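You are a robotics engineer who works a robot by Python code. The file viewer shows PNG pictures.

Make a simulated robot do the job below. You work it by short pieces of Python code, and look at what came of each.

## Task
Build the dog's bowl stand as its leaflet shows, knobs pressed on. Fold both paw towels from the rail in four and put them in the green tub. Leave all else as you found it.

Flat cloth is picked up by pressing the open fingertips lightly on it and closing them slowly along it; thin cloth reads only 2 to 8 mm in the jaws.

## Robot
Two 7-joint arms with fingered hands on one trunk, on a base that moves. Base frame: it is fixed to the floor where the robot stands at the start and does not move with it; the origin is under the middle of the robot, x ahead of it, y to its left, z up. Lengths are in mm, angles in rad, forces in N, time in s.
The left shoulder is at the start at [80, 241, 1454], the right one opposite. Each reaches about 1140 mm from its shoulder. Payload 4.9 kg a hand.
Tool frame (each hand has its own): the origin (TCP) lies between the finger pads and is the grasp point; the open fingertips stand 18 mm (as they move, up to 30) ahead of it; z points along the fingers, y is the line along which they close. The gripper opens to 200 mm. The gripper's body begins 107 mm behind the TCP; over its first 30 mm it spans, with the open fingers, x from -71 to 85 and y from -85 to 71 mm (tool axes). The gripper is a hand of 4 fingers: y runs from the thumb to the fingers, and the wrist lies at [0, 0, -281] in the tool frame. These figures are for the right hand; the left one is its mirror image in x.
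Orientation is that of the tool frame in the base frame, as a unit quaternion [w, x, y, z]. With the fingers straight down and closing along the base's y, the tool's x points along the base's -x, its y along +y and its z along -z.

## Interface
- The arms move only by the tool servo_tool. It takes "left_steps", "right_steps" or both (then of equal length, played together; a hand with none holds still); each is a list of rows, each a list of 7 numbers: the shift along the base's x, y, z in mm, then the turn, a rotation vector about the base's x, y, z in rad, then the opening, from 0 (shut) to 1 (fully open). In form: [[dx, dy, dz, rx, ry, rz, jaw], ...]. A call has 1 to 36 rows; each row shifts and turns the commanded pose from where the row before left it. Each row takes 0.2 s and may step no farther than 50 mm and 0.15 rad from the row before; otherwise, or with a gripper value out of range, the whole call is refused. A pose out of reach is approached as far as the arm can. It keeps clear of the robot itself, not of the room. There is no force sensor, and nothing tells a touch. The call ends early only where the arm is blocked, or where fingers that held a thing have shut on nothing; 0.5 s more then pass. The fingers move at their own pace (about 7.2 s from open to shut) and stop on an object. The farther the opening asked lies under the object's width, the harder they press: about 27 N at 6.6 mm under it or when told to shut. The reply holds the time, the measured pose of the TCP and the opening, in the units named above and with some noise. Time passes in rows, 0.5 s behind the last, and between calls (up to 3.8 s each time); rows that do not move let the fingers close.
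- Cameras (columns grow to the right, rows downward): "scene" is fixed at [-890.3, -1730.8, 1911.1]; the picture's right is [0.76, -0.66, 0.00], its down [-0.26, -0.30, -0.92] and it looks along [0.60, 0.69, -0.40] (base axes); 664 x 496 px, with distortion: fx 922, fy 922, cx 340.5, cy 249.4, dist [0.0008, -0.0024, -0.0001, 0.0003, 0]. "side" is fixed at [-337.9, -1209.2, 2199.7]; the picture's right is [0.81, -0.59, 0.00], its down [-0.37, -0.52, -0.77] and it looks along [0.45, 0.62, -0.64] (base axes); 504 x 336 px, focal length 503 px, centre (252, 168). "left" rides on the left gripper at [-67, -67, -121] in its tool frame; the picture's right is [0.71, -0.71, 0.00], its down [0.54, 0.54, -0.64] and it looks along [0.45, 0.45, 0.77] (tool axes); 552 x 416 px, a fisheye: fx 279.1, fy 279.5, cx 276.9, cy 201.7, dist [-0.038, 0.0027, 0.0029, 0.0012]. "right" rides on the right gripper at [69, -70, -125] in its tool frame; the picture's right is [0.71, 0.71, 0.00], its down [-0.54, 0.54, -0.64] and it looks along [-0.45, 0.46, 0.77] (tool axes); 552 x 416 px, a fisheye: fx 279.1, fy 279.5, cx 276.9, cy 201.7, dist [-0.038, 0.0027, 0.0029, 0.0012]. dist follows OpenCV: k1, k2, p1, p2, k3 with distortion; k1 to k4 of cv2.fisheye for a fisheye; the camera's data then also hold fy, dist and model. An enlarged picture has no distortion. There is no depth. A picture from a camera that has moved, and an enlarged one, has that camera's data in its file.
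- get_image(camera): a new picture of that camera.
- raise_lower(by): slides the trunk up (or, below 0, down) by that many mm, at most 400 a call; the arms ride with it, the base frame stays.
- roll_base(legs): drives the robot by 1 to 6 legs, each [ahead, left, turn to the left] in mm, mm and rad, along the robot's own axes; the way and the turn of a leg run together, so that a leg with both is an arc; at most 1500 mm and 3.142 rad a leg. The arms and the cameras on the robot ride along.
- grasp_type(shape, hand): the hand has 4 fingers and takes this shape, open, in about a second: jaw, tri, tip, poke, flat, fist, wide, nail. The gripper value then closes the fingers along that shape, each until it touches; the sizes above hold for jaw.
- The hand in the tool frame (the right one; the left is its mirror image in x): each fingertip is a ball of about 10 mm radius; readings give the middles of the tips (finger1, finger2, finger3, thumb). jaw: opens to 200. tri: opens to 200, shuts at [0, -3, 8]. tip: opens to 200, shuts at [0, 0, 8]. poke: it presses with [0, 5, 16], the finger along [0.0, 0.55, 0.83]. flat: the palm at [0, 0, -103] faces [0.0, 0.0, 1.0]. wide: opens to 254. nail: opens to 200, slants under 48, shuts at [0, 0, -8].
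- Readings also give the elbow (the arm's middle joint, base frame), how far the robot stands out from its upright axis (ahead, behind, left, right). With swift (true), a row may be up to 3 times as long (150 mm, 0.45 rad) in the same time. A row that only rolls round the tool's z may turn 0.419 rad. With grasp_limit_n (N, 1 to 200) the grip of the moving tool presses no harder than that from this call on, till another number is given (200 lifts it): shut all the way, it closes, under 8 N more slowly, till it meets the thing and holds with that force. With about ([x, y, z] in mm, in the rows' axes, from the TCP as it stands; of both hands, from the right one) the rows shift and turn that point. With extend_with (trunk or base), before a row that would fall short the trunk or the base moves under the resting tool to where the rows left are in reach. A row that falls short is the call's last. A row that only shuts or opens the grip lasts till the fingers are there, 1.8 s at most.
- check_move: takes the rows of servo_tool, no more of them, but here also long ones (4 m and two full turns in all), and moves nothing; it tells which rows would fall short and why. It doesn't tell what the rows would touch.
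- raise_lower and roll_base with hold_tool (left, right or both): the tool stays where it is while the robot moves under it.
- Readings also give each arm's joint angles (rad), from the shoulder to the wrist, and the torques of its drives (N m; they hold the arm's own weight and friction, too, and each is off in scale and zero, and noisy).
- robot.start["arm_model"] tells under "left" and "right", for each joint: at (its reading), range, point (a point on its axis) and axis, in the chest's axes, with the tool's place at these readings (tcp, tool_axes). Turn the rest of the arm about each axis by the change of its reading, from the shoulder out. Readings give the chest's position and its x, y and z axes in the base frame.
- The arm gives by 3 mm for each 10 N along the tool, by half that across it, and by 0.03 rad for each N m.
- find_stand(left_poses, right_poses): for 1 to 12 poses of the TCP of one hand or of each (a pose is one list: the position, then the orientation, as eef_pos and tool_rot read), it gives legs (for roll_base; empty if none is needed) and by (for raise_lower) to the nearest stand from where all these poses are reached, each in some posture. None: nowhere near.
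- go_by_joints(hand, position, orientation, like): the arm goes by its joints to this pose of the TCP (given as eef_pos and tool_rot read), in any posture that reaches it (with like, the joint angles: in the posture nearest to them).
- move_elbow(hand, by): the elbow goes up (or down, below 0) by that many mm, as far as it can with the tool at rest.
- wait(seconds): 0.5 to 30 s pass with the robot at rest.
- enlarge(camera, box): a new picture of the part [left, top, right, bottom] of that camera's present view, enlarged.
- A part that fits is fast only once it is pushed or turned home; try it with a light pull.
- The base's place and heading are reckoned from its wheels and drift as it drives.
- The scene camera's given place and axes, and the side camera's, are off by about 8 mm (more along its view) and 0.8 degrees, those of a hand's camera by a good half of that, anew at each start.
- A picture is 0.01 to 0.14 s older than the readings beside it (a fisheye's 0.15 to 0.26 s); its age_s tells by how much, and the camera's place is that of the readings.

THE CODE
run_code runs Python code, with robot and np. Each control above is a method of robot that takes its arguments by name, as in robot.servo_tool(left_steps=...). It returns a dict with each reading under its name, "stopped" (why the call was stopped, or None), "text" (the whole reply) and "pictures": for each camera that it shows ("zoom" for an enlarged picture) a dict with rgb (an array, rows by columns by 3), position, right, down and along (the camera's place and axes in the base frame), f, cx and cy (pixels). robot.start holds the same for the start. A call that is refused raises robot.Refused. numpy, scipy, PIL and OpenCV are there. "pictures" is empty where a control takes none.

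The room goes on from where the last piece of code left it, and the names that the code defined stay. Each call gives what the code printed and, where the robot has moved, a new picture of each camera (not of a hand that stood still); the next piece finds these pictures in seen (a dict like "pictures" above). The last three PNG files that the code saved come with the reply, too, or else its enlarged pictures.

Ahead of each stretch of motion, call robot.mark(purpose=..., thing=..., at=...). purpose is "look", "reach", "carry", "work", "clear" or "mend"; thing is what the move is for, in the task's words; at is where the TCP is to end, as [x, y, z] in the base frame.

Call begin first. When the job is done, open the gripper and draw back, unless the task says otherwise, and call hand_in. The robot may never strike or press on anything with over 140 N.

Request:
begin()

```text
The code runs in /workdir/runs/start0.
t: 0.0
left_eef_pos: [657.5, 135.7, 1244.8]
left_tool_rot: [-0.002, 0.001, 1.0, 0.001]
left_width: 199.9
left_shape: jaw
left_fingertips: [[-109.4, 0.3, 7.5], [0.2, 110.0, 8.0], [110.3, 0.1, 8.2], [0.3, -109.5, 7.9]]
left_joint angles: [-1.051, 1.597, 1.426, 1.847, -1.634, -1.702, 0.768]
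left_joint torques: [-0.44, 37.02, -12.46, -0.41, -0.14, -0.09, -0.2]
left_elbow: [338.0, -126.0, 1471.0]
right_eef_pos: [537.5, -239.2, 1335.9]
right_tool_rot: [-0.002, 0.001, 1.0, -0.001]
right_width: 199.9
right_shape: jaw
right_fingertips: [[108.4, 0.1, 7.9], [-0.1, 109.3, 7.9], [-109.2, 0.4, 8.2], [-0.1, -110.6, 8.4]]
right_joint angles: [1.044, 1.798, -1.295, 2.155, 1.911, -1.67, -0.408]
right_joint torques: [-0.27, 24.78, 13.82, -4.91, -0.17, -0.32, -0.02]
right_elbow: [332.0, -595.0, 1566.0]
trunk travel left (down, up): [-472.0, 368.0]
robot x, y, heading: [-1.7, 0.1, 0.003]
stands out: [780.0, 300.0, 340.0, 670.0]
chest position: [6.3, -3.4, 1453.6]
chest axes: [[1.0, 0.0, -0.0043], [0.0, 1.0, 0.0024], [0.0043, -0.0024, 1.0]]
at 0 s; pictures: scene, right, left, side
```

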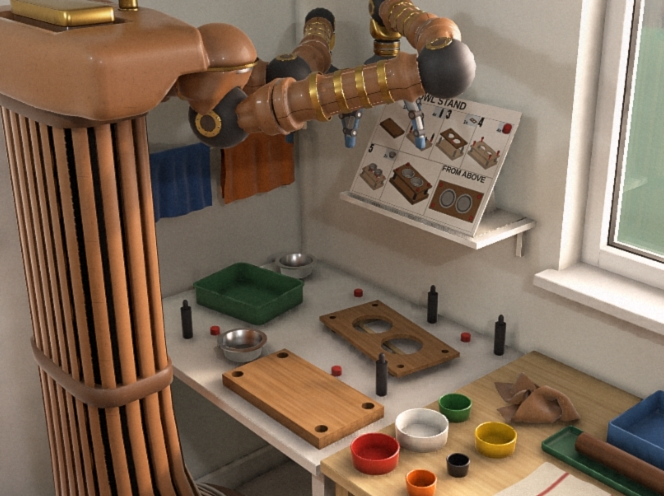

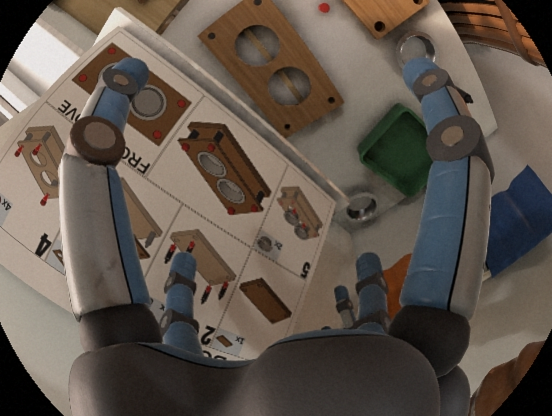

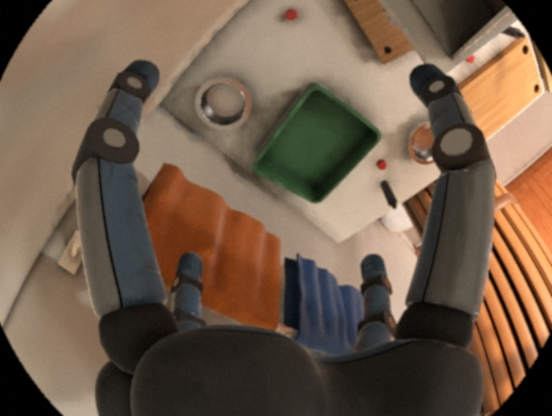

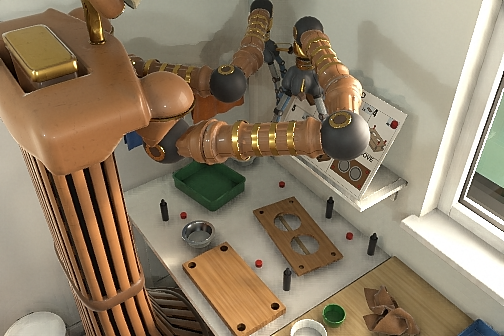

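```python
import numpy as np
from PIL import Image
print(robot.start.keys())
print(robot.start['arm_model'])
for k,v in robot.start['pictures'].items():
    print(k,{a:b for a,b in v.items() if a!='rgb'})
r=robot.enlarge(camera='scene',box=[340,80,540,250])
print(r.keys(), r['text'])
r=robot.enlarge(camera='right',box=[0,20,350,380])
r=robot.enlarge(camera='scene',box=[160,230,540,470])
```

```text
dict_keys(['stopped', 'text', 't', 'left_eef_pos', 'left_tool_rot', 'left_width', 'left_shape', 'left_fingertips', 'left_joint angles', 'left_joint torques', 'left_elbow', 'right_eef_pos', 'right_tool_rot', 'right_width', 'right_shape', 'right_fingertips', 'right_joint angles', 'right_joint torques', 'right_elbow', 'trunk travel left (down, up)', 'robot x, y, heading', 'stands out', 'chest position', 'chest axes', 'pictures', 'arm_model'])
{'left': {'at': [-1.05034, 1.59628, 1.42628, 1.84603, -1.6338, -1.70239, 0.7676], 'range': [[-1.8675, 1.8675], [-1.15192, 2.16421], [-2.56563, 2.56563], [0.03491, 2.56563], [-2.86234, 2.86234], [-2.00713, 2.00713], [-3.00197, 3.00197]], 'point': [[73.2, 244.6, 110.2], [73.7, 244.4, -0.1], [140.4, 128.0, 3.9], [331.4, -122.9, 19.3], [451.9, -57.8, 39.6], [645.2, 142.3, 76.9], [645.6, 142.1, 6.9]], 'axis': [[-0.0043, 0.0024, 1.0], [-0.8676, -0.4973, -0.0026], [-0.497, 0.8672, -0.0297], [-0.1418, -0.0474, 0.9888], [-0.6887, -0.7128, -0.1329], [0.7186, -0.6954, 0.006], [-0.0055, 0.0029, 1.0]], 'slides': [False, False, False, False, False, False, False], 'tcp': [646.7, 141.5, -203.8], 'tool_axes': [[-1.0, 0.0015, -0.0055], [0.0015, 1.0, -0.0029], [0.0055, -0.0029, -1.0]]}, 'right': {'at': [1.04336, 1.79804, -1.29416, 2.15566, 1.91131, -1.67098, -0.40893], 'range': [[-1.8675, 1.8675], [-1.15192, 2.16421], [-2.56563, 2.56563], [0.03491, 2.56563],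 [-2.86234, 2.86234], [-2.00713, 2.00713], [-3.00197, 3.00197]], 'point': [[73.2, -237.3, 111.3], [73.7, -237.5, 1.0], [139.4, -350.4, 31.8], [325.6, -591.5, 114.7], [413.1, -487.7, 141.6], [524.4, -231.4, 168.8], [524.8, -231.8, 98.8]], 'axis': [[0.0043, -0.0024, -1.0], [-0.8641, -0.5033, -0.0025], [0.4894, -0.8414, 0.2294], [-0.3491, 0.052, 0.9356], [0.3962, 0.913, 0.0971], [0.917, -0.3988, 0.0074], [0.0056, -0.0057, -1.0]], 'slides': [False, False, False, False, False, False, False], 'tcp': [525.9, -233.0, -111.9], 'tool_axes': [[-1.0, 0.0013, -0.0056], [0.0013, 1.0, -0.0057], [0.0056, -0.0057, -1.0]]}}
scene {'position': array([ -890.3, -1730.8,  1911.1]), 'right': array([ 0.7556, -0.6551,  0.    ]), 'down': array([-0.2595, -0.2993, -0.9182]), 'along': array([ 0.6015,  0.6938, -0.3961]), 'f': 922.0, 'cx': 340.5, 'cy': 249.4, 'fy': 922.0, 'dist': array([ 0.0008, -0.0024, -0.0001,  0.0003,  0.    ]), 'model': 'radial', 'age_s': 0.076}
right {'position': array([ 468.4, -309.1, 1461.8]), 'right': array([-7.067e-01,  7.075e-01,  6.000e-04]), 'down': array([0.5435, 0.5423, 0.6407]), 'along': array([ 0.4529,  0.4531, -0.7678]), 'f': 279.1, 'cx': 276.9, 'cy': 201.7, 'fy': 279.5, 'dist': array([-0.038 ,  0.0027,  0.0029,  0.0012]), 'model': 'fisheye', 'age_s': 0.229}
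left {'position': array([ 724.3,   67.1, 1366.5]), 'right': array([-0.7078, -0.7064,  0.0011]), 'down': array([-0.5393,  0.5414,  0.645 ]), 'along': array([-0.4562,  0.456 , -0.7642]), 'f': 279.1, 'cx': 276.9, 'cy': 201.7, 'fy': 279.5, 'dist': array([-0.038 ,  0.0027,  0.0029,  0.0012]), 'model': 'fisheye', 'age_s': 0.193}
side {'position': array([ -337.9, -1209.2,  2199.7]), 'right': array([ 0.8104, -0.5858,  0.    ]), 'down': array([-0.3739, -0.5173, -0.7698]), 'along': array([ 0.451 ,  0.6239, -0.6383]), 'f': 503.4, 'cx': 252.0, 'cy': 168.0, 'age_s': 0.042}
dict_keys(['stopped', 'text', '2.93 times; it has an f, cx and cy of its own', 'pictures']) 2.93 times; it has an f, cx and cy of its own
at 0 s; pictures: 002_zoom.png, 003_zoom.png, 004_zoom.png
```

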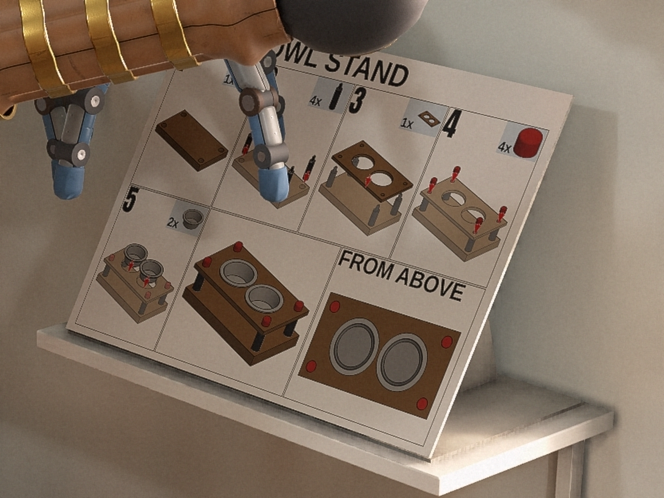

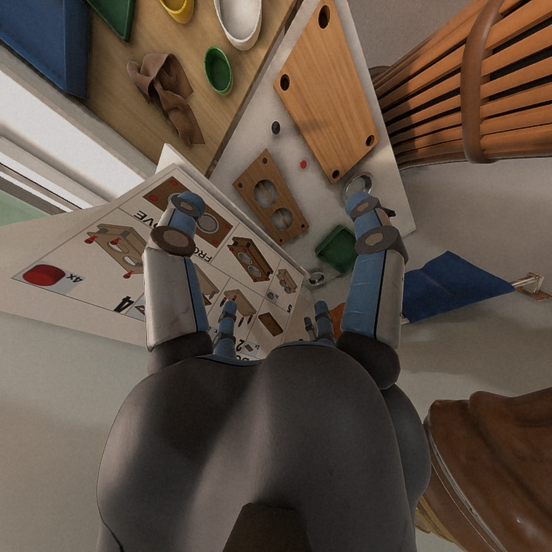

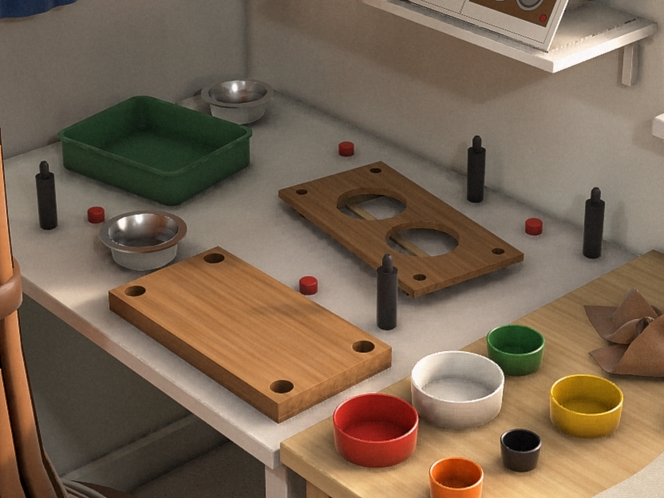

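```python
r=robot.enlarge(camera='scene',box=[380,90,480,175])
r=robot.enlarge(camera='scene',box=[430,100,530,185])
r=robot.enlarge(camera='scene',box=[350,130,490,235])
```

```text
at 0 s; pictures: 005_zoom.png, 006_zoom.png, 007_zoom.png
```

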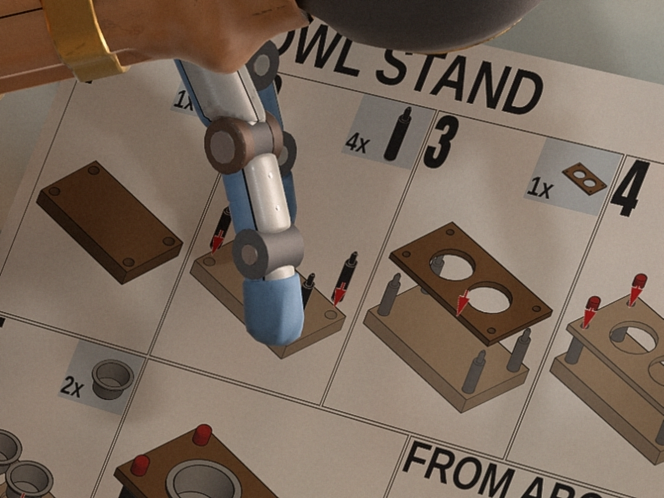

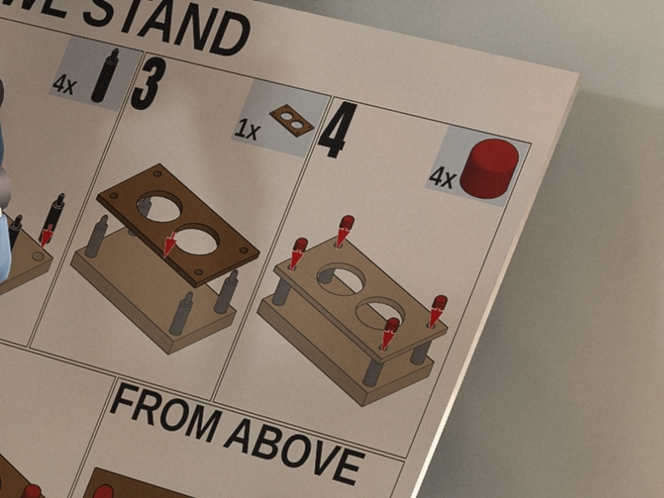

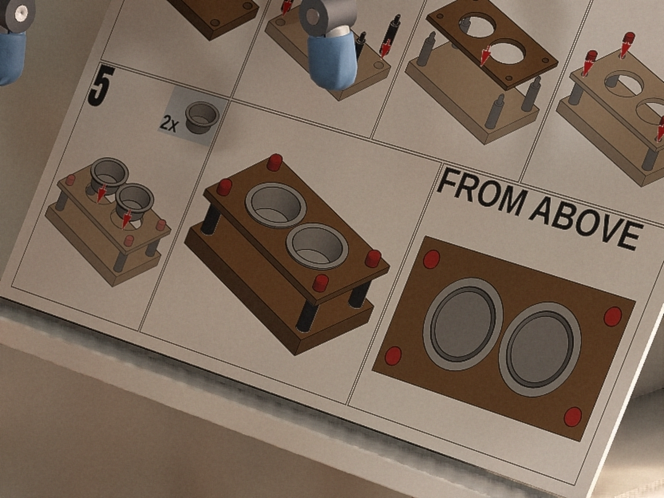

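```python
r=robot.enlarge(camera='scene',box=[310,275,470,395])
r=robot.enlarge(camera='scene',box=[130,110,330,260])
r=robot.enlarge(camera='side',box=[140,150,400,336])
```

```text
at 0 s; pictures: 008_zoom.png, 009_zoom.png, 010_zoom.png
```

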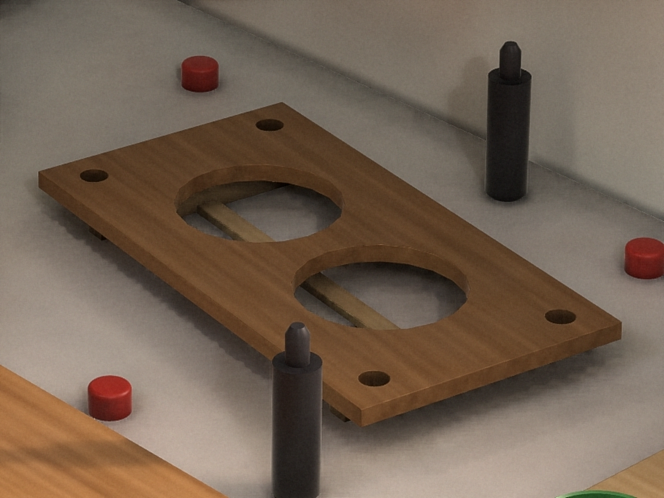

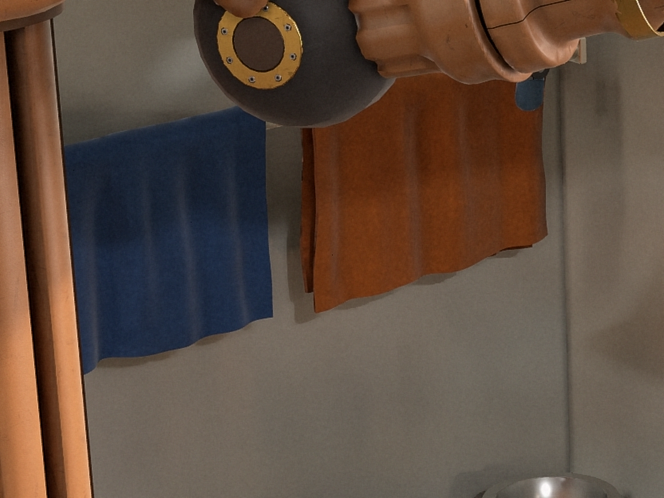

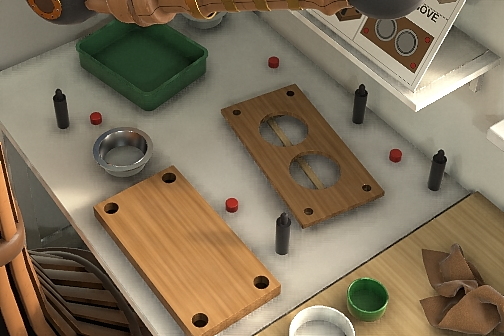

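```python
r=robot.enlarge(camera='right',box=[150,200,300,350])
r=robot.enlarge(camera='right',box=[190,0,350,140])
r=robot.enlarge(camera='left',box=[140,150,380,360])
```

```text
at 0 s; pictures: 011_zoom.png, 012_zoom.png, 013_zoom.png
```

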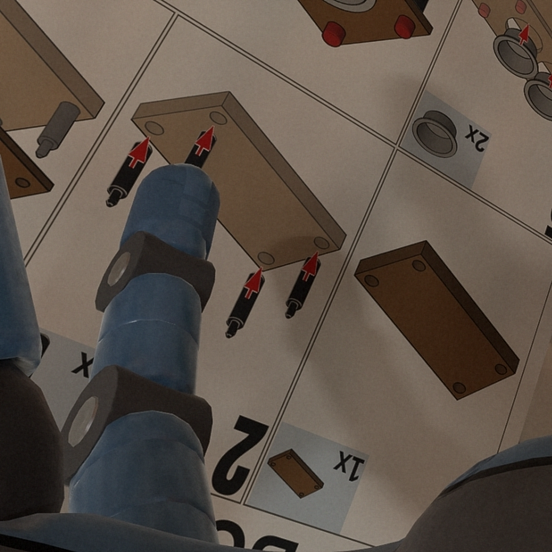

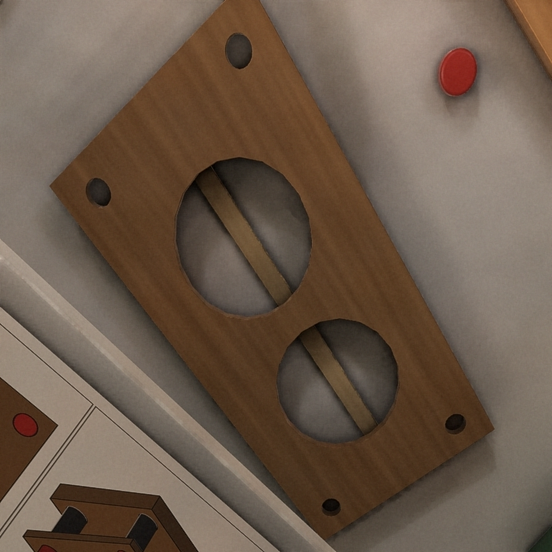

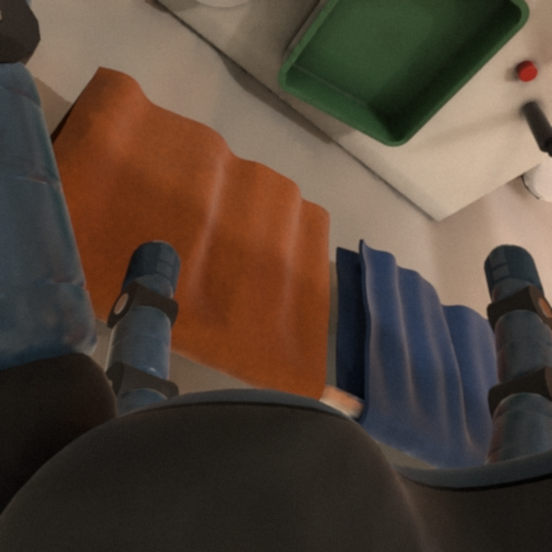

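```python
import cv2, os, json, pickle
from scipy.spatial.transform import Rotation as Rot
from scipy.optimize import least_squares
np.set_printoptions(precision=3,suppress=True,linewidth=150)
def Z(cam,box):
    r=robot.enlarge(camera=cam,box=box)
    p=r['pictures']['zoom']; p['cam']=cam
    return p
z=Z('scene',[310,275,470,395])
print({a:b for a,b in z.items() if a!='rgb'}, z['rgb'].shape)
z=Z('right',[190,0,350,140])
print({a:b for a,b in z.items() if a!='rgb'}, z['rgb'].shape)
print(os.listdir('.'))
print([m for m in dir(robot) if not m.startswith('_')])
```

```text
{'position': array([ -890.3, -1730.8,  1911.1]), 'right': array([ 0.756, -0.655,  0.   ]), 'down': array([-0.26 , -0.299, -0.918]), 'along': array([ 0.602,  0.694, -0.396]), 'f': 3826.9, 'cx': 126.5, 'cy': -106.4, 'age_s': 0.076, 'cam': 'scene'} (498, 664, 3)
{'position': array([ 468.4, -309.1, 1461.8]), 'right': array([-0.707,  0.708,  0.001]), 'down': array([0.543, 0.542, 0.641]), 'along': array([ 0.453,  0.453, -0.768]), 'f': 734.5, 'cx': 301.7, 'cy': 708.5, 'age_s': 0.229, 'cam': 'right'} (552, 552, 3)
['now.json', '.link', '.new', '.mark', '.shown', 'printed.txt', 'pics']
['Refused', 'start']
at 0 s; pictures: 014_zoom.png, 015_zoom.png
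```

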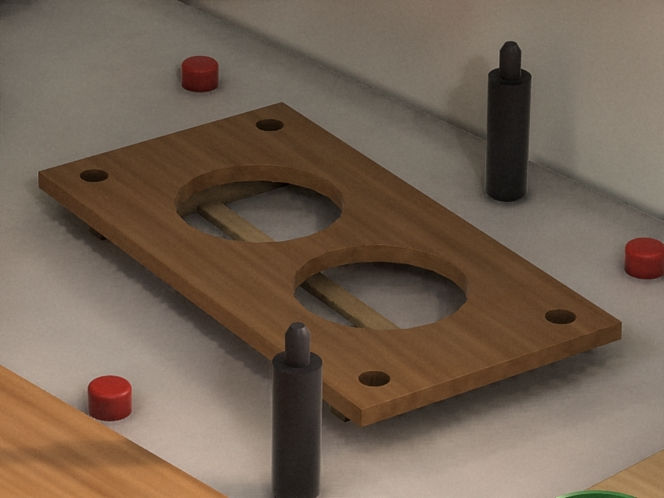

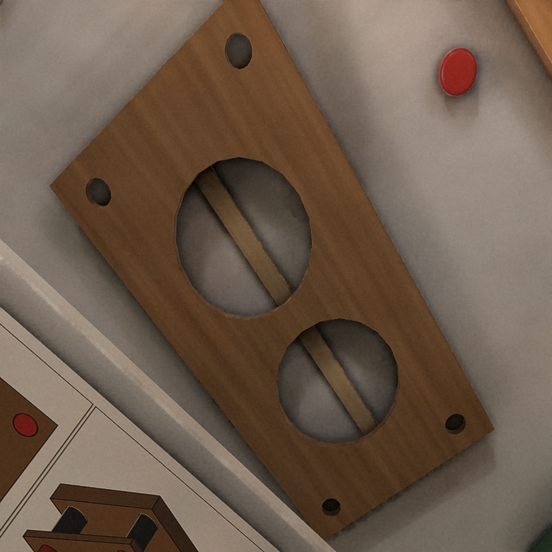

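```python
def Rcam(p): return np.array([p['right'],p['down'],p['along']]).T  # cam->base
def cdir(p,uv):
    u,v=uv
    x=(u-p['cx'])/p['f']; y=(v-p['cy'])/p.get('fy',p['f'])
    m=p.get('model')
    if m=='fisheye':
        td=np.hypot(x,y); k=p['dist']; th=td
        for _ in range(20):
            th-= (th*(1+k[0]*th**2+k[1]*th**4+k[2]*th**6+k[3]*th**8)-td)/(1+3*k[0]*th**2+5*k[1]*th**4+7*k[2]*th**6+9*k[3]*th**8)
        s=np.sin(th)/max(td,1e-9)
        d=np.array([x*s,y*s,np.cos(th)])
    elif m=='radial':
        q=cv2.undistortPoints(np.array([[[x,y]]],float),np.eye(3),np.array(p['dist'],float))[0,0]
        d=np.array([q[0],q[1],1.])
    else: d=np.array([x,y,1.])
    return d/np.linalg.norm(d)
def cproj(p,d):
    d=np.atleast_2d(d).astype(float)
    m=p.get('model')
    if m=='fisheye':
        r=np.hypot(d[:,0],d[:,1]); th=np.arctan2(r,d[:,2]); k=p['dist']
        td=th*(1+k[0]*th**2+k[1]*th**4+k[2]*th**6+k[3]*th**8)
        x=d[:,0]/np.maximum(r,1e-9)*td; y=d[:,1]/np.maximum(r,1e-9)*td
    else:
        x=d[:,0]/d[:,2]; y=d[:,1]/d[:,2]
        if m=='radial':
            k=p['dist']; r2=x*x+y*y; s=1+k[0]*r2+k[1]*r2*r2
            x,y=x*s+2*k[2]*x*y+k[3]*(r2+2*x*x), y*s+k[2]*(r2+2*y*y)+2*k[3]*x*y
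    return np.c_[x*p['f']+p['cx'],y*p.get('fy',p['f'])+p['cy']]
CORR={c:np.zeros(6) for c in ['scene','side','left','right']}  # cam-frame shift, rotvec
def pose(p,corr=None):
    c=CORR[p['cam']] if corr is None else corr
    R=Rcam(p); U,_,Vt=np.linalg.svd(R); R=U@Vt
    return np.array(p['position'])+R@c[:3], R@Rot.from_rotvec(c[3:]).as_matrix()
def ray(p,uv,corr=None):
    o,R=pose(p,corr); return o,R@cdir(p,uv)
def proj(p,X,corr=None):
    o,R=pose(p,corr); return cproj(p,(np.atleast_2d(X)-o)@R)
def onz(p,uv,z):
    o,d=ray(p,uv); return o+d*(z-o[2])/d[2]
def onplane(p,uv,ax,val):
    o,d=ray(p,uv); return o+d*(val-o[ax])/d[ax]
def tri(*obs):
    A=np.zeros((3,3));b=np.zeros(3);rs=[]
    for p,uv in obs:
        o,d=ray(p,uv); M=np.eye(3)-np.outer(d,d); A+=M;b+=M@o;rs.append((o,M))
    X=np.linalg.solve(A,b)
    return X,[round(float(np.linalg.norm(M@(X-o))),1) for o,M in rs]
P0=robot.start['pictures']
for k in P0: P0[k]['cam']=k
A1=Z('scene',[210,335,400,465])
A2=Z('side',[170,230,310,336])
A3=Z('right',[330,0,480,110])
```

```text
at 0 s; pictures: 016_zoom.png, 017_zoom.png, 018_zoom.png
```

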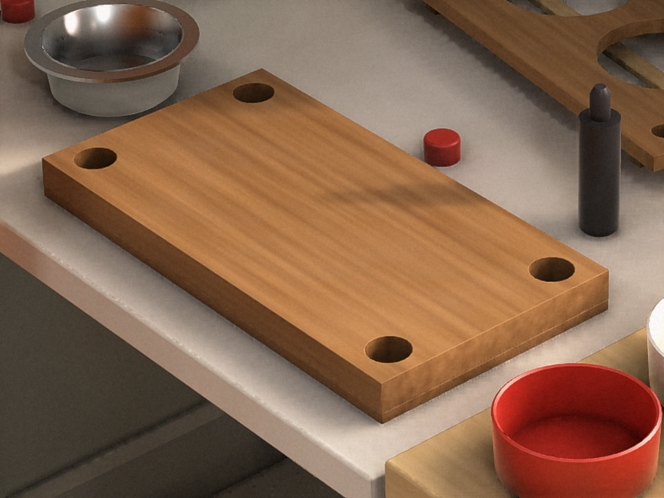

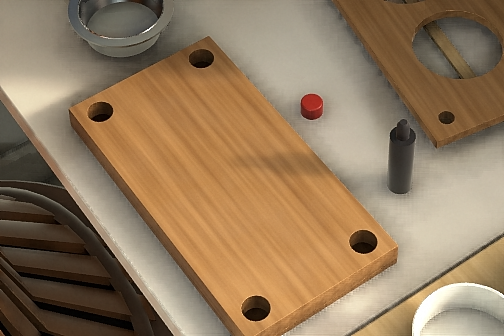

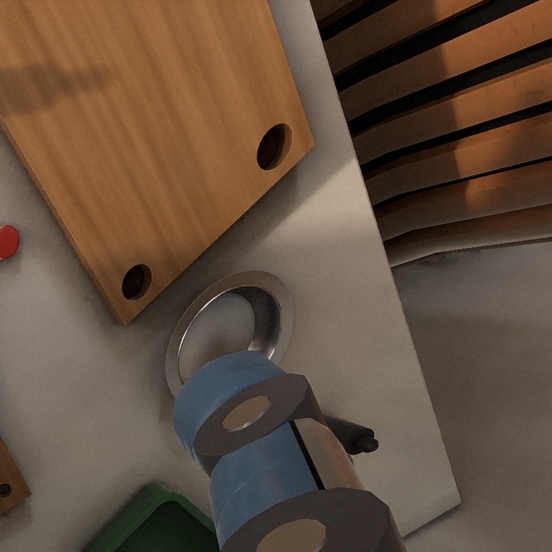

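```python
B1=Z('scene',[310,275,520,400])
B2=Z('side',[240,175,390,295])
B3=Z('right',[190,0,350,140])
```

```text
at 0 s; pictures: 019_zoom.png, 020_zoom.png, 021_zoom.png
```

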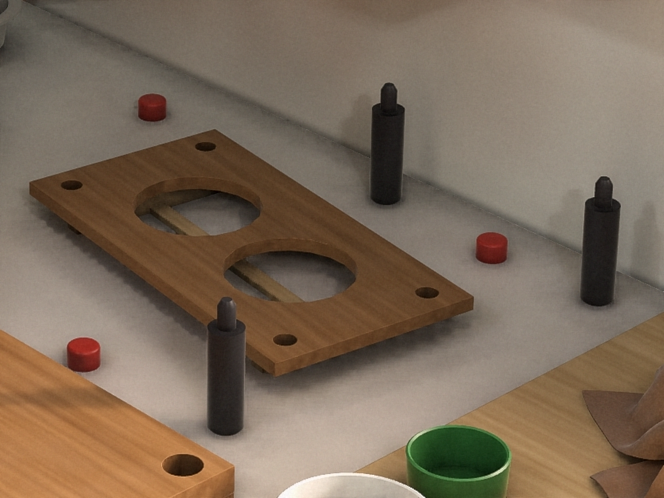

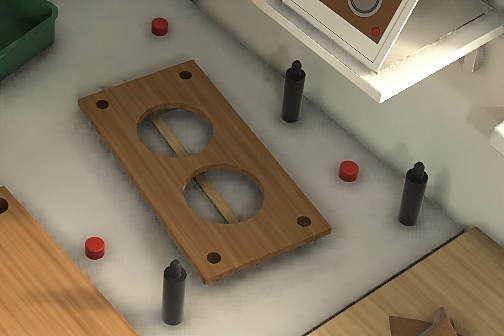

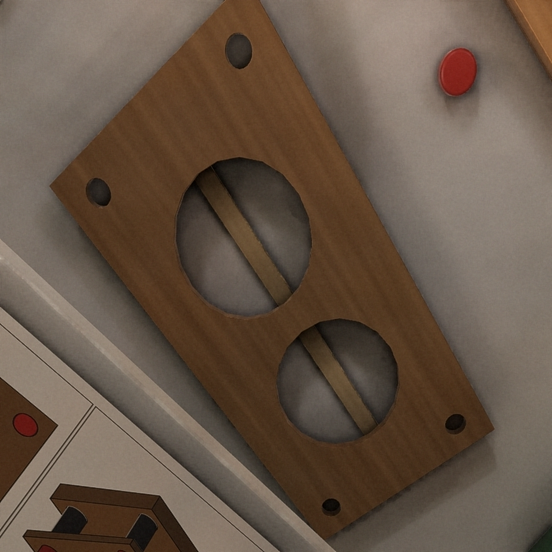

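```python
C1=Z('scene',[160,240,330,370])
C2=Z('side',[140,150,280,260])
C3=Z('left',[260,0,460,210])
```

```text
at 0 s; pictures: 022_zoom.png, 023_zoom.png, 024_zoom.png
```

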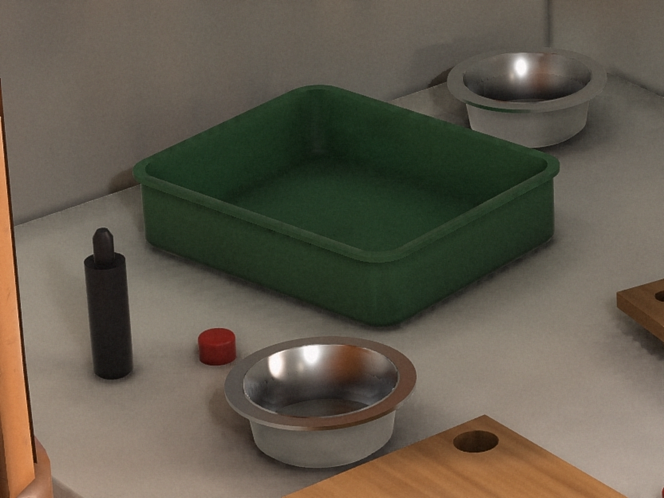

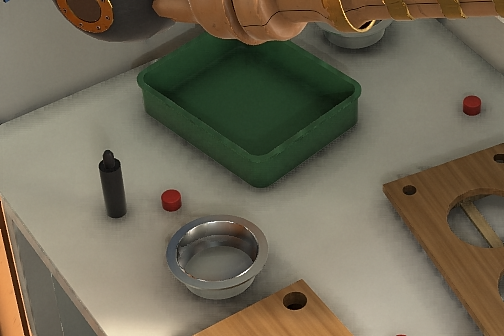

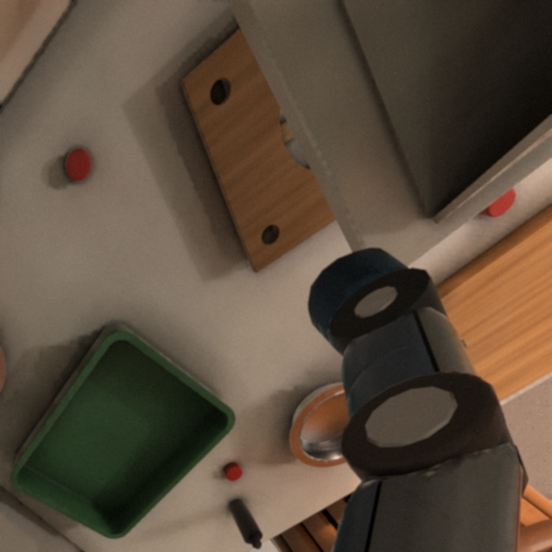

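```python
OBS={
'bNL':[(A1,(95.5,158)),(A2,(100,111.5)),(A3,(274.5,146.5))],
'bFL':[(A1,(253.5,93)),(A2,(201.5,58.5)),(A3,(137,282))],
'bNR':[(A1,(388.5,349)),(A2,(256,308))],
'bFR':[(A1,(551.5,269)),(A2,(363,242))],
'tNL':[(B1,(71.5,185)),(B2,(102.5,104)),(B3,(455.5,423.5)),(C3,(270.5,234.5))],
'tFL':[(B1,(205,146.5)),(B2,(185.5,75)),(B3,(331,507)),(C3,(220.5,91.5))],
'tNR':[(B1,(285,340)),(B2,(214,258)),(B3,(238.5,50.5))],
'tFR':[(B1,(427,292.5)),(B2,(304,221)),(B3,(98,192))],
'k1':[(B1,(152,100)),(B2,(159.5,23.5)),(C3,(79,163))],
'k2':[(B1,(84,347)),(B2,(94.5,244)),(B3,(459,71))],
'k3':[(B1,(492,241)),(B2,(349,167))],
'k4':[(C1,(216.5,337)),(C2,(171.5,196.5)),(C3,(233,471))],
'p1':[(C1,(103.5,230)),(C2,(108,152)),(C3,(257.5,545)),(A3,(372,444))],
'p2':[(B1,(226,299)),(B2,(175,262))],
'p3':[(B1,(389,85)),(B2,(297,62))],
'p4':[(B1,(604,179)),(B2,(419,164))],
'tcNL':[(B1,(29,182)),(B2,(78,99)),(B3,(494.5,430)),(C3,(255,271))],
'bcFL':[(A1,(262,68.5)),(A2,(209,37)),(A3,(125,325))],
'bcNL':[(A1,(42,158.5)),(A2,(68.5,110)),(A3,(315,145))],
}
PTS={}
def bundle(OBS,extra=None,verbose=True,sig=0.8):
    names=list(OBS); cams=['scene','side','left','right']
    X0=np.array([PTS[n] if n in PTS else tri(*OBS[n])[0] for n in names])
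    pri={'scene':[8,8,14,.014,.014,.014],'side':[8,8,14,.014,.014,.014],'left':[3,3,4,.007,.007,.007],'right':[3,3,4,.007,.007,.007]}
    def res(x,det=False):
        C={c:x[6*i:6*i+6]*pri[c] for i,c in enumerate(cams)}; X=x[24:].reshape(-1,3); out=[x[:24]]; D={}
        for n,Xi in zip(names,X):
            for ob in OBS[n]:
                p,uv=ob[:2]
                e=proj(p,Xi,C[p['cam']])[0]-uv
                s=sig if len(ob)<3 else ob[2]
                if p['cam'] in('left','right'):
                    s=np.hypot(s,0.5*p['f']/np.linalg.norm(Xi-p['position']))
                out.append(e/s); D.setdefault(n,[]).append((p['cam'],np.round(e,1).tolist()))
        if extra: out.append(np.array(extra(dict(zip(names,X)))))
        return D if det else np.concatenate(out)
    x0=np.r_[np.concatenate([CORR[c]/pri[c] for c in cams]),X0.ravel()]
    s=least_squares(res,x0,loss='soft_l1',f_scale=2.5)
    for i,c in enumerate(cams): CORR[c]=s.x[6*i:6*i+6]*pri[c]
    J=s.jac; cov=np.linalg.pinv(J.T@J); sd=np.sqrt(np.diag(cov))
    D=res(s.x,True)
    for i,n in enumerate(names):
        PTS[n]=s.x[24+3*i:27+3*i]
        if verbose: print(n,PTS[n].round(1),sd[24+3*i:27+3*i].round(1),'maxerr',max(np.hypot(*e[1]) for e in D[n]).round(1))
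    if verbose:
        for i,c in enumerate(cams): print(c,CORR[c][:3].round(1),CORR[c][3:].round(4),(sd[6*i:6*i+6]*pri[c]).round(4))
    return D
def ex(X):
    o=[]
    for g in (['bNL','bFL','bNR','bFR','bcFL','bcNL'],['tNL','tFL','tNR','tFR','tcNL'],['k1','k2','k3','k4'],['p1','p2','p3','p4']):
        zs=np.array([X[n][2] for n in g]); o+=list((zs-zs.mean())/0.4)
    return o
D=bundle(OBS,ex)
for a,b in [('bNL','bFL'),('bNR','bFR'),('bNL','bNR'),('bFL','bFR'),('tNL','tFL'),('tNR','tFR'),('tNL','tNR'),('tFL','tFR')]:
    print(a,b,np.linalg.norm(PTS[a]-PTS[b]).round(1))
```

```text
bNL [ 158.7 -124.3  788.5] [4.  3.7 4.8] maxerr 0.6
bFL [ 294.5 -123.5  788.2] [3.7 3.7 4.8] maxerr 0.3
bNR [ 161.4 -431.9  788.3] [3.7 3.5 4.8] maxerr 0.2
bFR [ 296.5 -431.6  788.3] [3.6 3.5 4.8] maxerr 0.4
tNL [517.5 -51.5 790. ] [3.6 3.9 4.8] maxerr 0.9
tFL [651.1 -72.1 789.8] [3.8 4.  4.8] maxerr 0.6
tNR [ 471.1 -356.   789.8] [3.3 3.6 4.8] maxerr 0.5
tFR [ 604.7 -376.8  789.9] [3.4 3.6 4.8] maxerr 0.3
k1 [703.   54.  773.3] [4.1 4.2 5. ] maxerr 0.5
k2 [ 368.6 -240.6  773.3] [3.5 3.5 4.9] maxerr 0.7
k3 [ 731.  -331.7  773.2] [4.1 3.9 5. ] maxerr 0.4
k4 [266.3 132.8 773.2] [4.1 4.5 5. ] maxerr 0.9
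p1 [200.6 160.9 866.1] [4.2 4.3 4.6] maxerr 1.3
p2 [ 385.9 -379.7  866.2] [3.5 3.5 4.6] maxerr 0.4
p3 [ 740.2 -202.5  866.1] [4.2 4.  4.6] maxerr 0.2
p4 [ 739.  -435.9  866.2] [4.2 3.9 4.6] maxerr 0.3
tcNL [495.9 -22.4 789.7] [3.7 4.  4.8] maxerr 0.8
bcFL [320.8 -99.4 788.1] [3.7 3.7 4.8] maxerr 0.7
bcNL [ 131.8 -100.   788.1] [4.1 3.8 4.8] maxerr 0.7
scene [-5.6  9.4  4.5] [ 0.011 -0.004  0.006] [ 6.07   4.82  11.009  0.002  0.003  0.002]
side [-1.4 -6.5 10. ] [ 0.001 -0.011 -0.006] [5.427 5.838 8.074 0.003 0.003 0.003]
left [-2.4 -0.4 -7.9] [-0.001  0.001 -0.011] [3.012 2.745 3.561 0.005 0.005 0.005]
right [ 1.5 -3.5 -0.9] [ 0.007  0.012 -0.   ] [2.726 2.894 3.335 0.005 0.004 0.004]
bNL bFL 135.8
bNR bFR 135.1
bNL bNR 307.6
bFL bFR 308.2
tNL tFL 135.2
tNR tFR 135.3
tNL tNR 308.1
tFL tFR 308.1
at 0 s; pictures: none, as the robot has not moved
```

```python
E1=Z('scene',[355,345,410,402])
E2=Z('scene',[290,410,370,455])
E3=Z('scene',[205,315,280,370])
```

```text
at 0 s; pictures: 025_zoom.png, 026_zoom.png, 027_zoom.png
```

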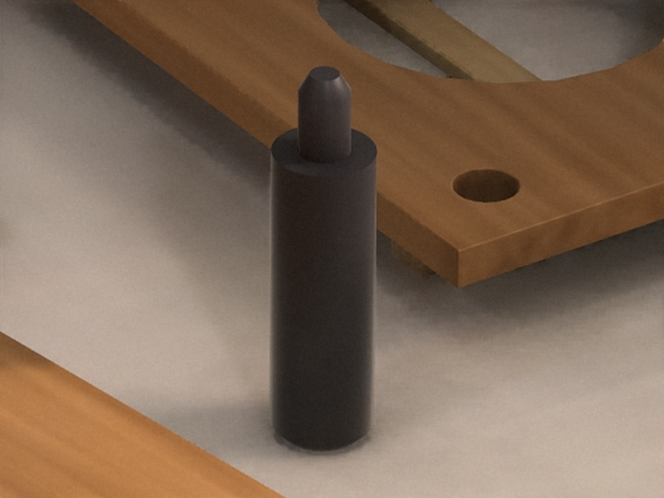

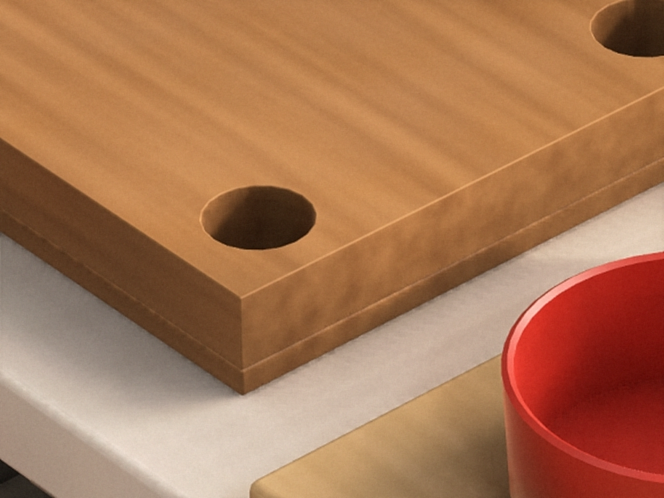

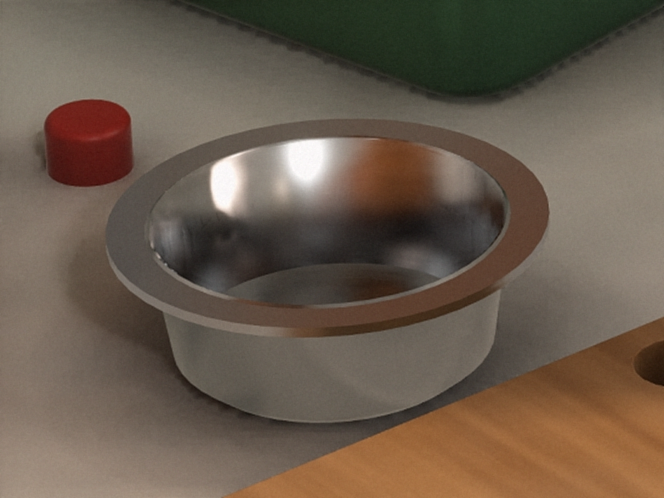

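```python
def zat(p,uv,xy):
    o,d=ray(p,uv); t=((np.array(xy)-o[:2])@d[:2])/(d[:2]@d[:2]); return (o+d*t)[2]
def mm(p,X): # mm per px
    o,R=pose(p); return ((X-o)@R)[2]/p['f']
c=onz(E2,(242,297),788.3); print('base corner',c,'bottom z',zat(E2,(244,394),c[:2]),'seam',zat(E2,(243,371),c[:2]))
print('base hole d',116*mm(E2,PTS['bNR']))
X=PTS['p2']; s=mm(E1,X); print('post d',105*s,'pin d',52*s,'tip d',30*s,'tip z',zat(E1,(323.5,73),X[:2]),'chamfer z',zat(E1,(324,92),X[:2]),'shoulder z',zat(E1,(324,152),X[:2]),'bottom',zat(E1,(322,427),X[:2]))
print('top hole d',67*mm(E1,PTS['tNR']))
c=onz(E1,(458,250),789.9);print('top corner',c,zat(E1,(459,288),c[:2]))
X=PTS['k4']; s=mm(E3,X); print('knob d',87*s,'top',zat(E3,(88,119),X[:2]),'bot',zat(E3,(90,166),X[:2]))
b1,e=tri((E3,(328,223)),(C2,(217.5,250)),(A3,(229,340)));print('bowl1',b1,e); s=mm(E3,b1); print('rim d',443*s,'inner',360*s,'outer',338*s,'bottom',320*s)
b2,e=tri((C1,(527,79)),(P0['left'],(223.5,102)));print('bowl2',b2,e)
for n,a,b in [('tubN',(384,255),(259,158)),('tubL',(139,172),(140,79)),('tubR',(556,166),(359,88))]:
    print(n,tri((C1,a),(C2,b)))
for uv in [(384,255),(139,172),(556,166),(316,87)]: print('tub',onz(C1,uv,815))
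for uv in [(115,330),(232,417),(115,535),(13,475)]: print('tubL',onz(C3,uv,815))
for uv in [(176,206),(343,205),(294,283),(467,292)]: print('bighole',onz(z1:=Z('scene',[310,275,470,395]),uv,789.9)) if uv==(176,206) else print(onz(z1,uv,789.9))
```

```text
base corner [ 135.241 -456.753  788.3  ] bottom z 759.046741153541 seam 766.0177913358621
base hole d 29.844721579358406
post d 27.514864033649204 pin d 13.626408854759605 tip d 7.861389723899772 tip z 866.456793191808 chamfer z 860.7918988186043 shoulder z 842.8177739263374 bottom 758.8956673443911
top hole d 18.366130163276374
top corner [ 441.021 -375.453  789.9  ] 778.0991127562997
knob d 25.947308639054004 top 773.8477810543598 bot 758.0880164169071
bowl1 [252.566 -13.285 803.924] [1.4, 2.3, 1.2]
rim d 125.48293455053356 inner 101.97258789659612 outer 95.74092974735969 bottom 90.64230035252989
bowl2 [668.115 292.997 798.968] [1.9, 1.9]
tubN (array([376.635,  87.453, 816.954]), [0.8, 0.8])
tubL (array([326.153, 320.433, 815.275]), [0.2, 0.2])
tubR (array([566.007, 132.792, 811.06 ]), [0.7, 0.7])
tub [379.283  89.917 815.   ]
tub [326.54  320.705 815.   ]
tub [561.058 125.403 815.   ]
tub [513.816 362.513 815.   ]
tubL [564.953 125.746 815.   ]
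tubL [374.355  85.476 815.   ]
tubL [324.519 322.703 815.   ]
tubL [514.057 355.66  815.   ]
bighole [ 528.916 -117.926  789.9  ]
[ 608.379 -186.793  789.9  ]
[ 515.194 -241.033  789.9  ]
[ 585.267 -318.41   789.9  ]
at 0 s; pictures: 028_zoom.png
```

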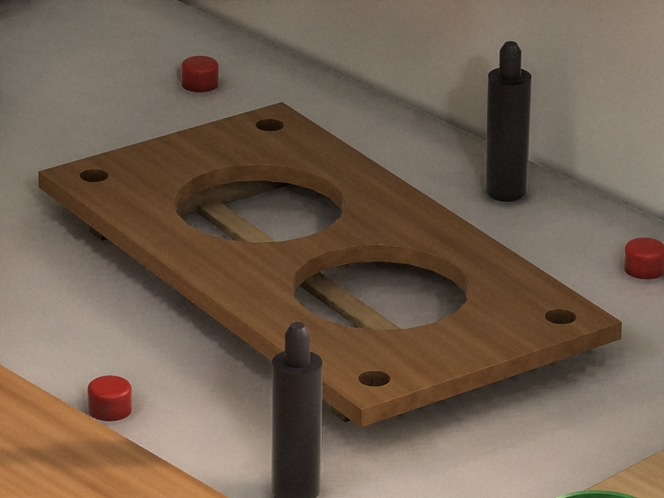

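```python
F1=Z('scene',[330,80,560,270])
F2=Z('side',[270,70,430,230])
F3=Z('left',[40,60,260,300])
```

```text
at 0 s; pictures: 029_zoom.png, 030_zoom.png, 031_zoom.png
```

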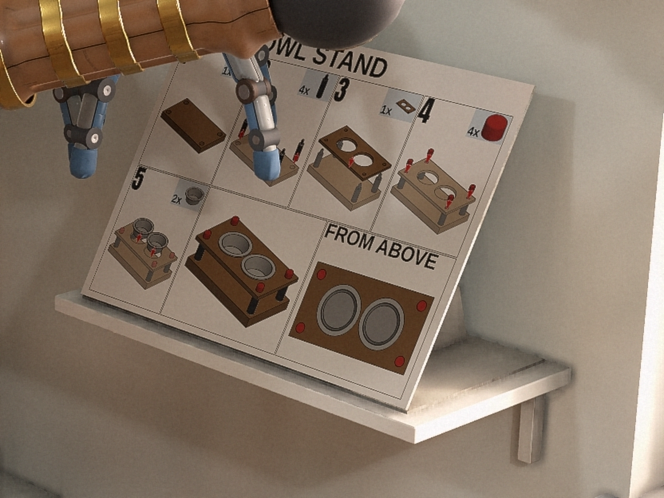

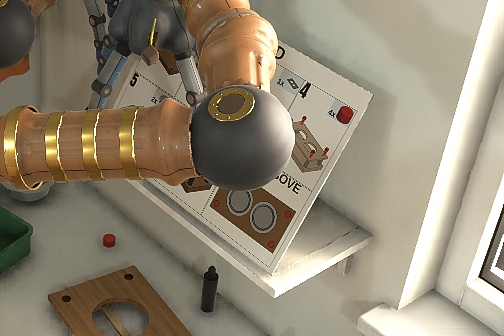

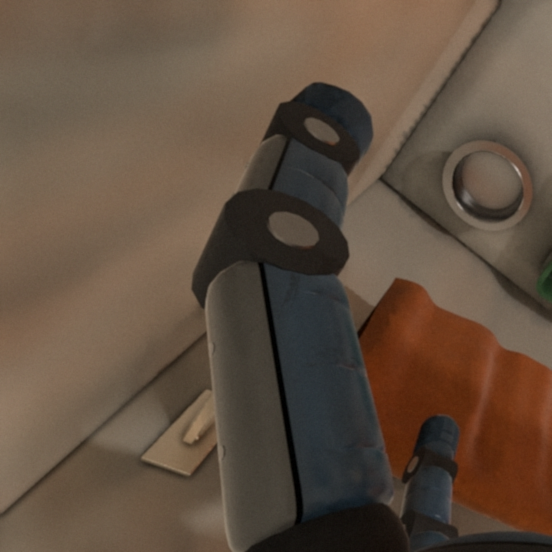

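```python
T=758.5
print('shelf front right',tri((F1,(415,428)),(F2,(275,289))))
print('shelf back right',tri((F1,(571,368)),(F2,(373,234))))
print('leaflet top right',tri((F1,(535,86)),(F2,(376,94))))
print('leaflet bot right',tri((F1,(407,411)),(F2,(272,274))))
sz=tri((F1,(415,428)),(F2,(275,289)))[0][2]
print('shelf front left',onz(F1,(55,296),sz),'leaf left',onz(F1,(80,294),sz), 'shelf bottom',zat(F1,(415,443),tri((F1,(415,428)),(F2,(275,289)))[0][:2]))
print('table far-left corner',onz(F3,(382,179),T),onz(F3,(500,2),T))
print('table near-left',onz(P0['left'],(339,241),T), onz(A3,(461,503),T),onz(A3,(310,0),T))
print('table right', onz(A1,(372,487),T),onz(B2,(476,226),T))
G1=Z('scene',[130,110,330,260])
G2=Z('left',[140,150,380,360])
G3=Z('right',[440,140,552,300])
```

```text
shelf front right (array([ 584.163, -476.375, 1114.044]), [0.1, 0.1])
shelf back right (array([ 794.733, -477.196, 1115.46 ]), [0.5, 0.5])
leaflet top right (array([ 747.992, -453.685, 1380.55 ]), [2.0, 2.0])
leaflet bot right (array([ 598.904, -454.074, 1119.089]), [0.0, 0.0])
shelf front left [ 579.754  -10.37  1114.044] leaf left [ 602.103  -22.41  1114.044] shelf bottom 1100.1871699433837
table far-left corner [781.867 415.488 758.5  ] [786.731 129.821 758.5  ]
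table near-left [ 93.559 403.233 758.5  ] [ 87.022 414.758 758.5  ] [  91.729 -183.809  758.5  ]
table right [  90.686 -500.941  758.5  ] [ 805.665 -496.28   758.5  ]
at 0 s; pictures: 032_zoom.png, 033_zoom.png, 034_zoom.png
```

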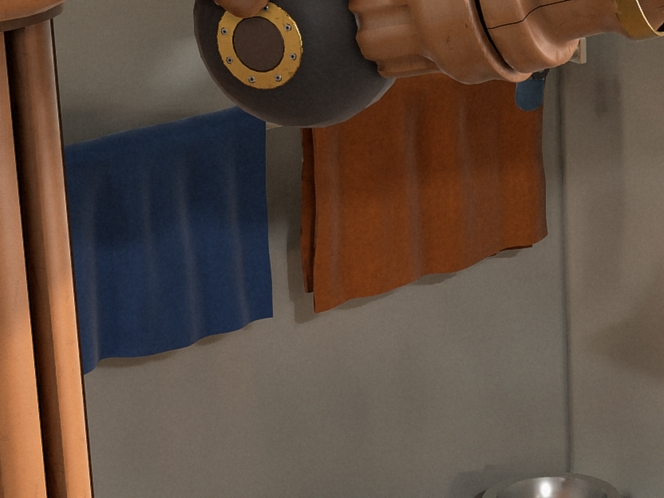

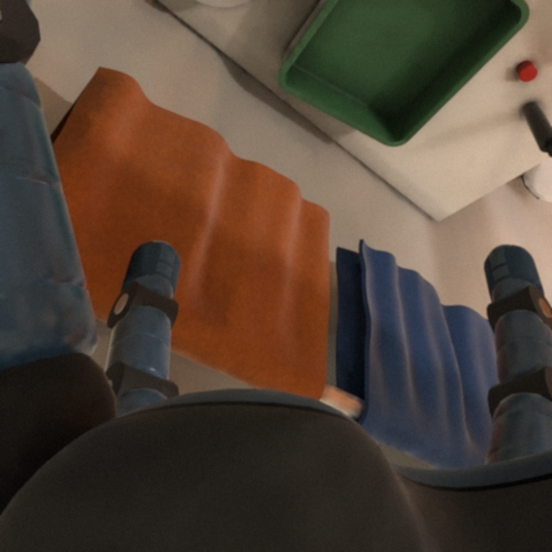

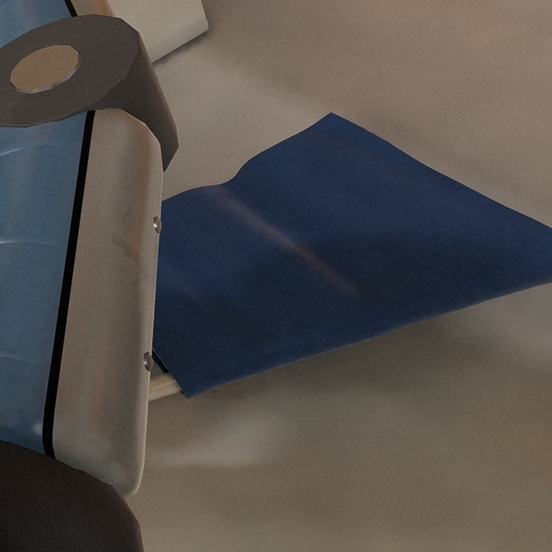

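```python
print('orange bot far',tri((G1,(547,236)),(G2,(100,67))))
print('orange bot near',tri((G1,(315,312)),(G2,(329,212))))
print('blue bot far',tri((G1,(273,317)),(G2,(361,240))))
print('blue top far',tri((G1,(266,118)),(G2,(362,422)),(G3,(188,398))))
for y in (340,350,360):
    print(y,'blue bot near',onplane(G3,(332,112),1,y), 'top',onplane(G3,(188,398),1,y),onplane(G3,(552,282),1,y))
    print('   orange top near',onplane(G2,(322,398),1,y+10),onplane(G2,(180,358),1,y+10), 'backlayer', onplane(G2,(336,248),1,y+25), onplane(G1,(305,292),1,y+25))
G4=Z('right',[400,130,552,330])
G5=Z('side',[100,70,270,180])
G6=Z('left',[250,230,380,360])
```

```text
orange bot far (array([ 701.574,  334.869, 1033.998]), [0.6, 0.6])
orange bot near (array([ 450.482,  332.657, 1022.697]), [0.1, 0.1])
blue bot far (array([ 405.528,  329.887, 1031.425]), [1.8, 1.8])
blue top far (array([ 415.049,  335.081, 1209.196]), [9.8, 2.5, 8.3])
340 blue bot near [ 152.299  340.    1013.159] top [ 417.294  340.    1215.842] [ 192.459  340.    1217.262]
   orange top near [ 441.659  350.    1197.511] [ 569.87   350.    1212.644] backlayer [ 406.262  365.    1025.128] [ 462.605  365.    1029.312]
350 blue bot near [ 147.491  350.    1006.284] top [ 416.56   350.    1212.083] [ 188.268  350.    1213.525]
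   orange top near [ 431.55   360.    1191.378] [ 564.259  360.    1207.042] backlayer [ 395.478  375.    1013.555] [ 469.091  375.    1025.146]
360 blue bot near [142.683 360.    999.409] top [ 415.826  360.    1208.325] [ 184.077  360.    1209.789]
   orange top near [ 421.441  370.    1185.244] [ 558.649  370.    1201.439] backlayer [ 384.695  385.    1001.983] [ 475.578  385.    1020.981]
at 0 s; pictures: 035_zoom.png, 036_zoom.png, 037_zoom.png
```

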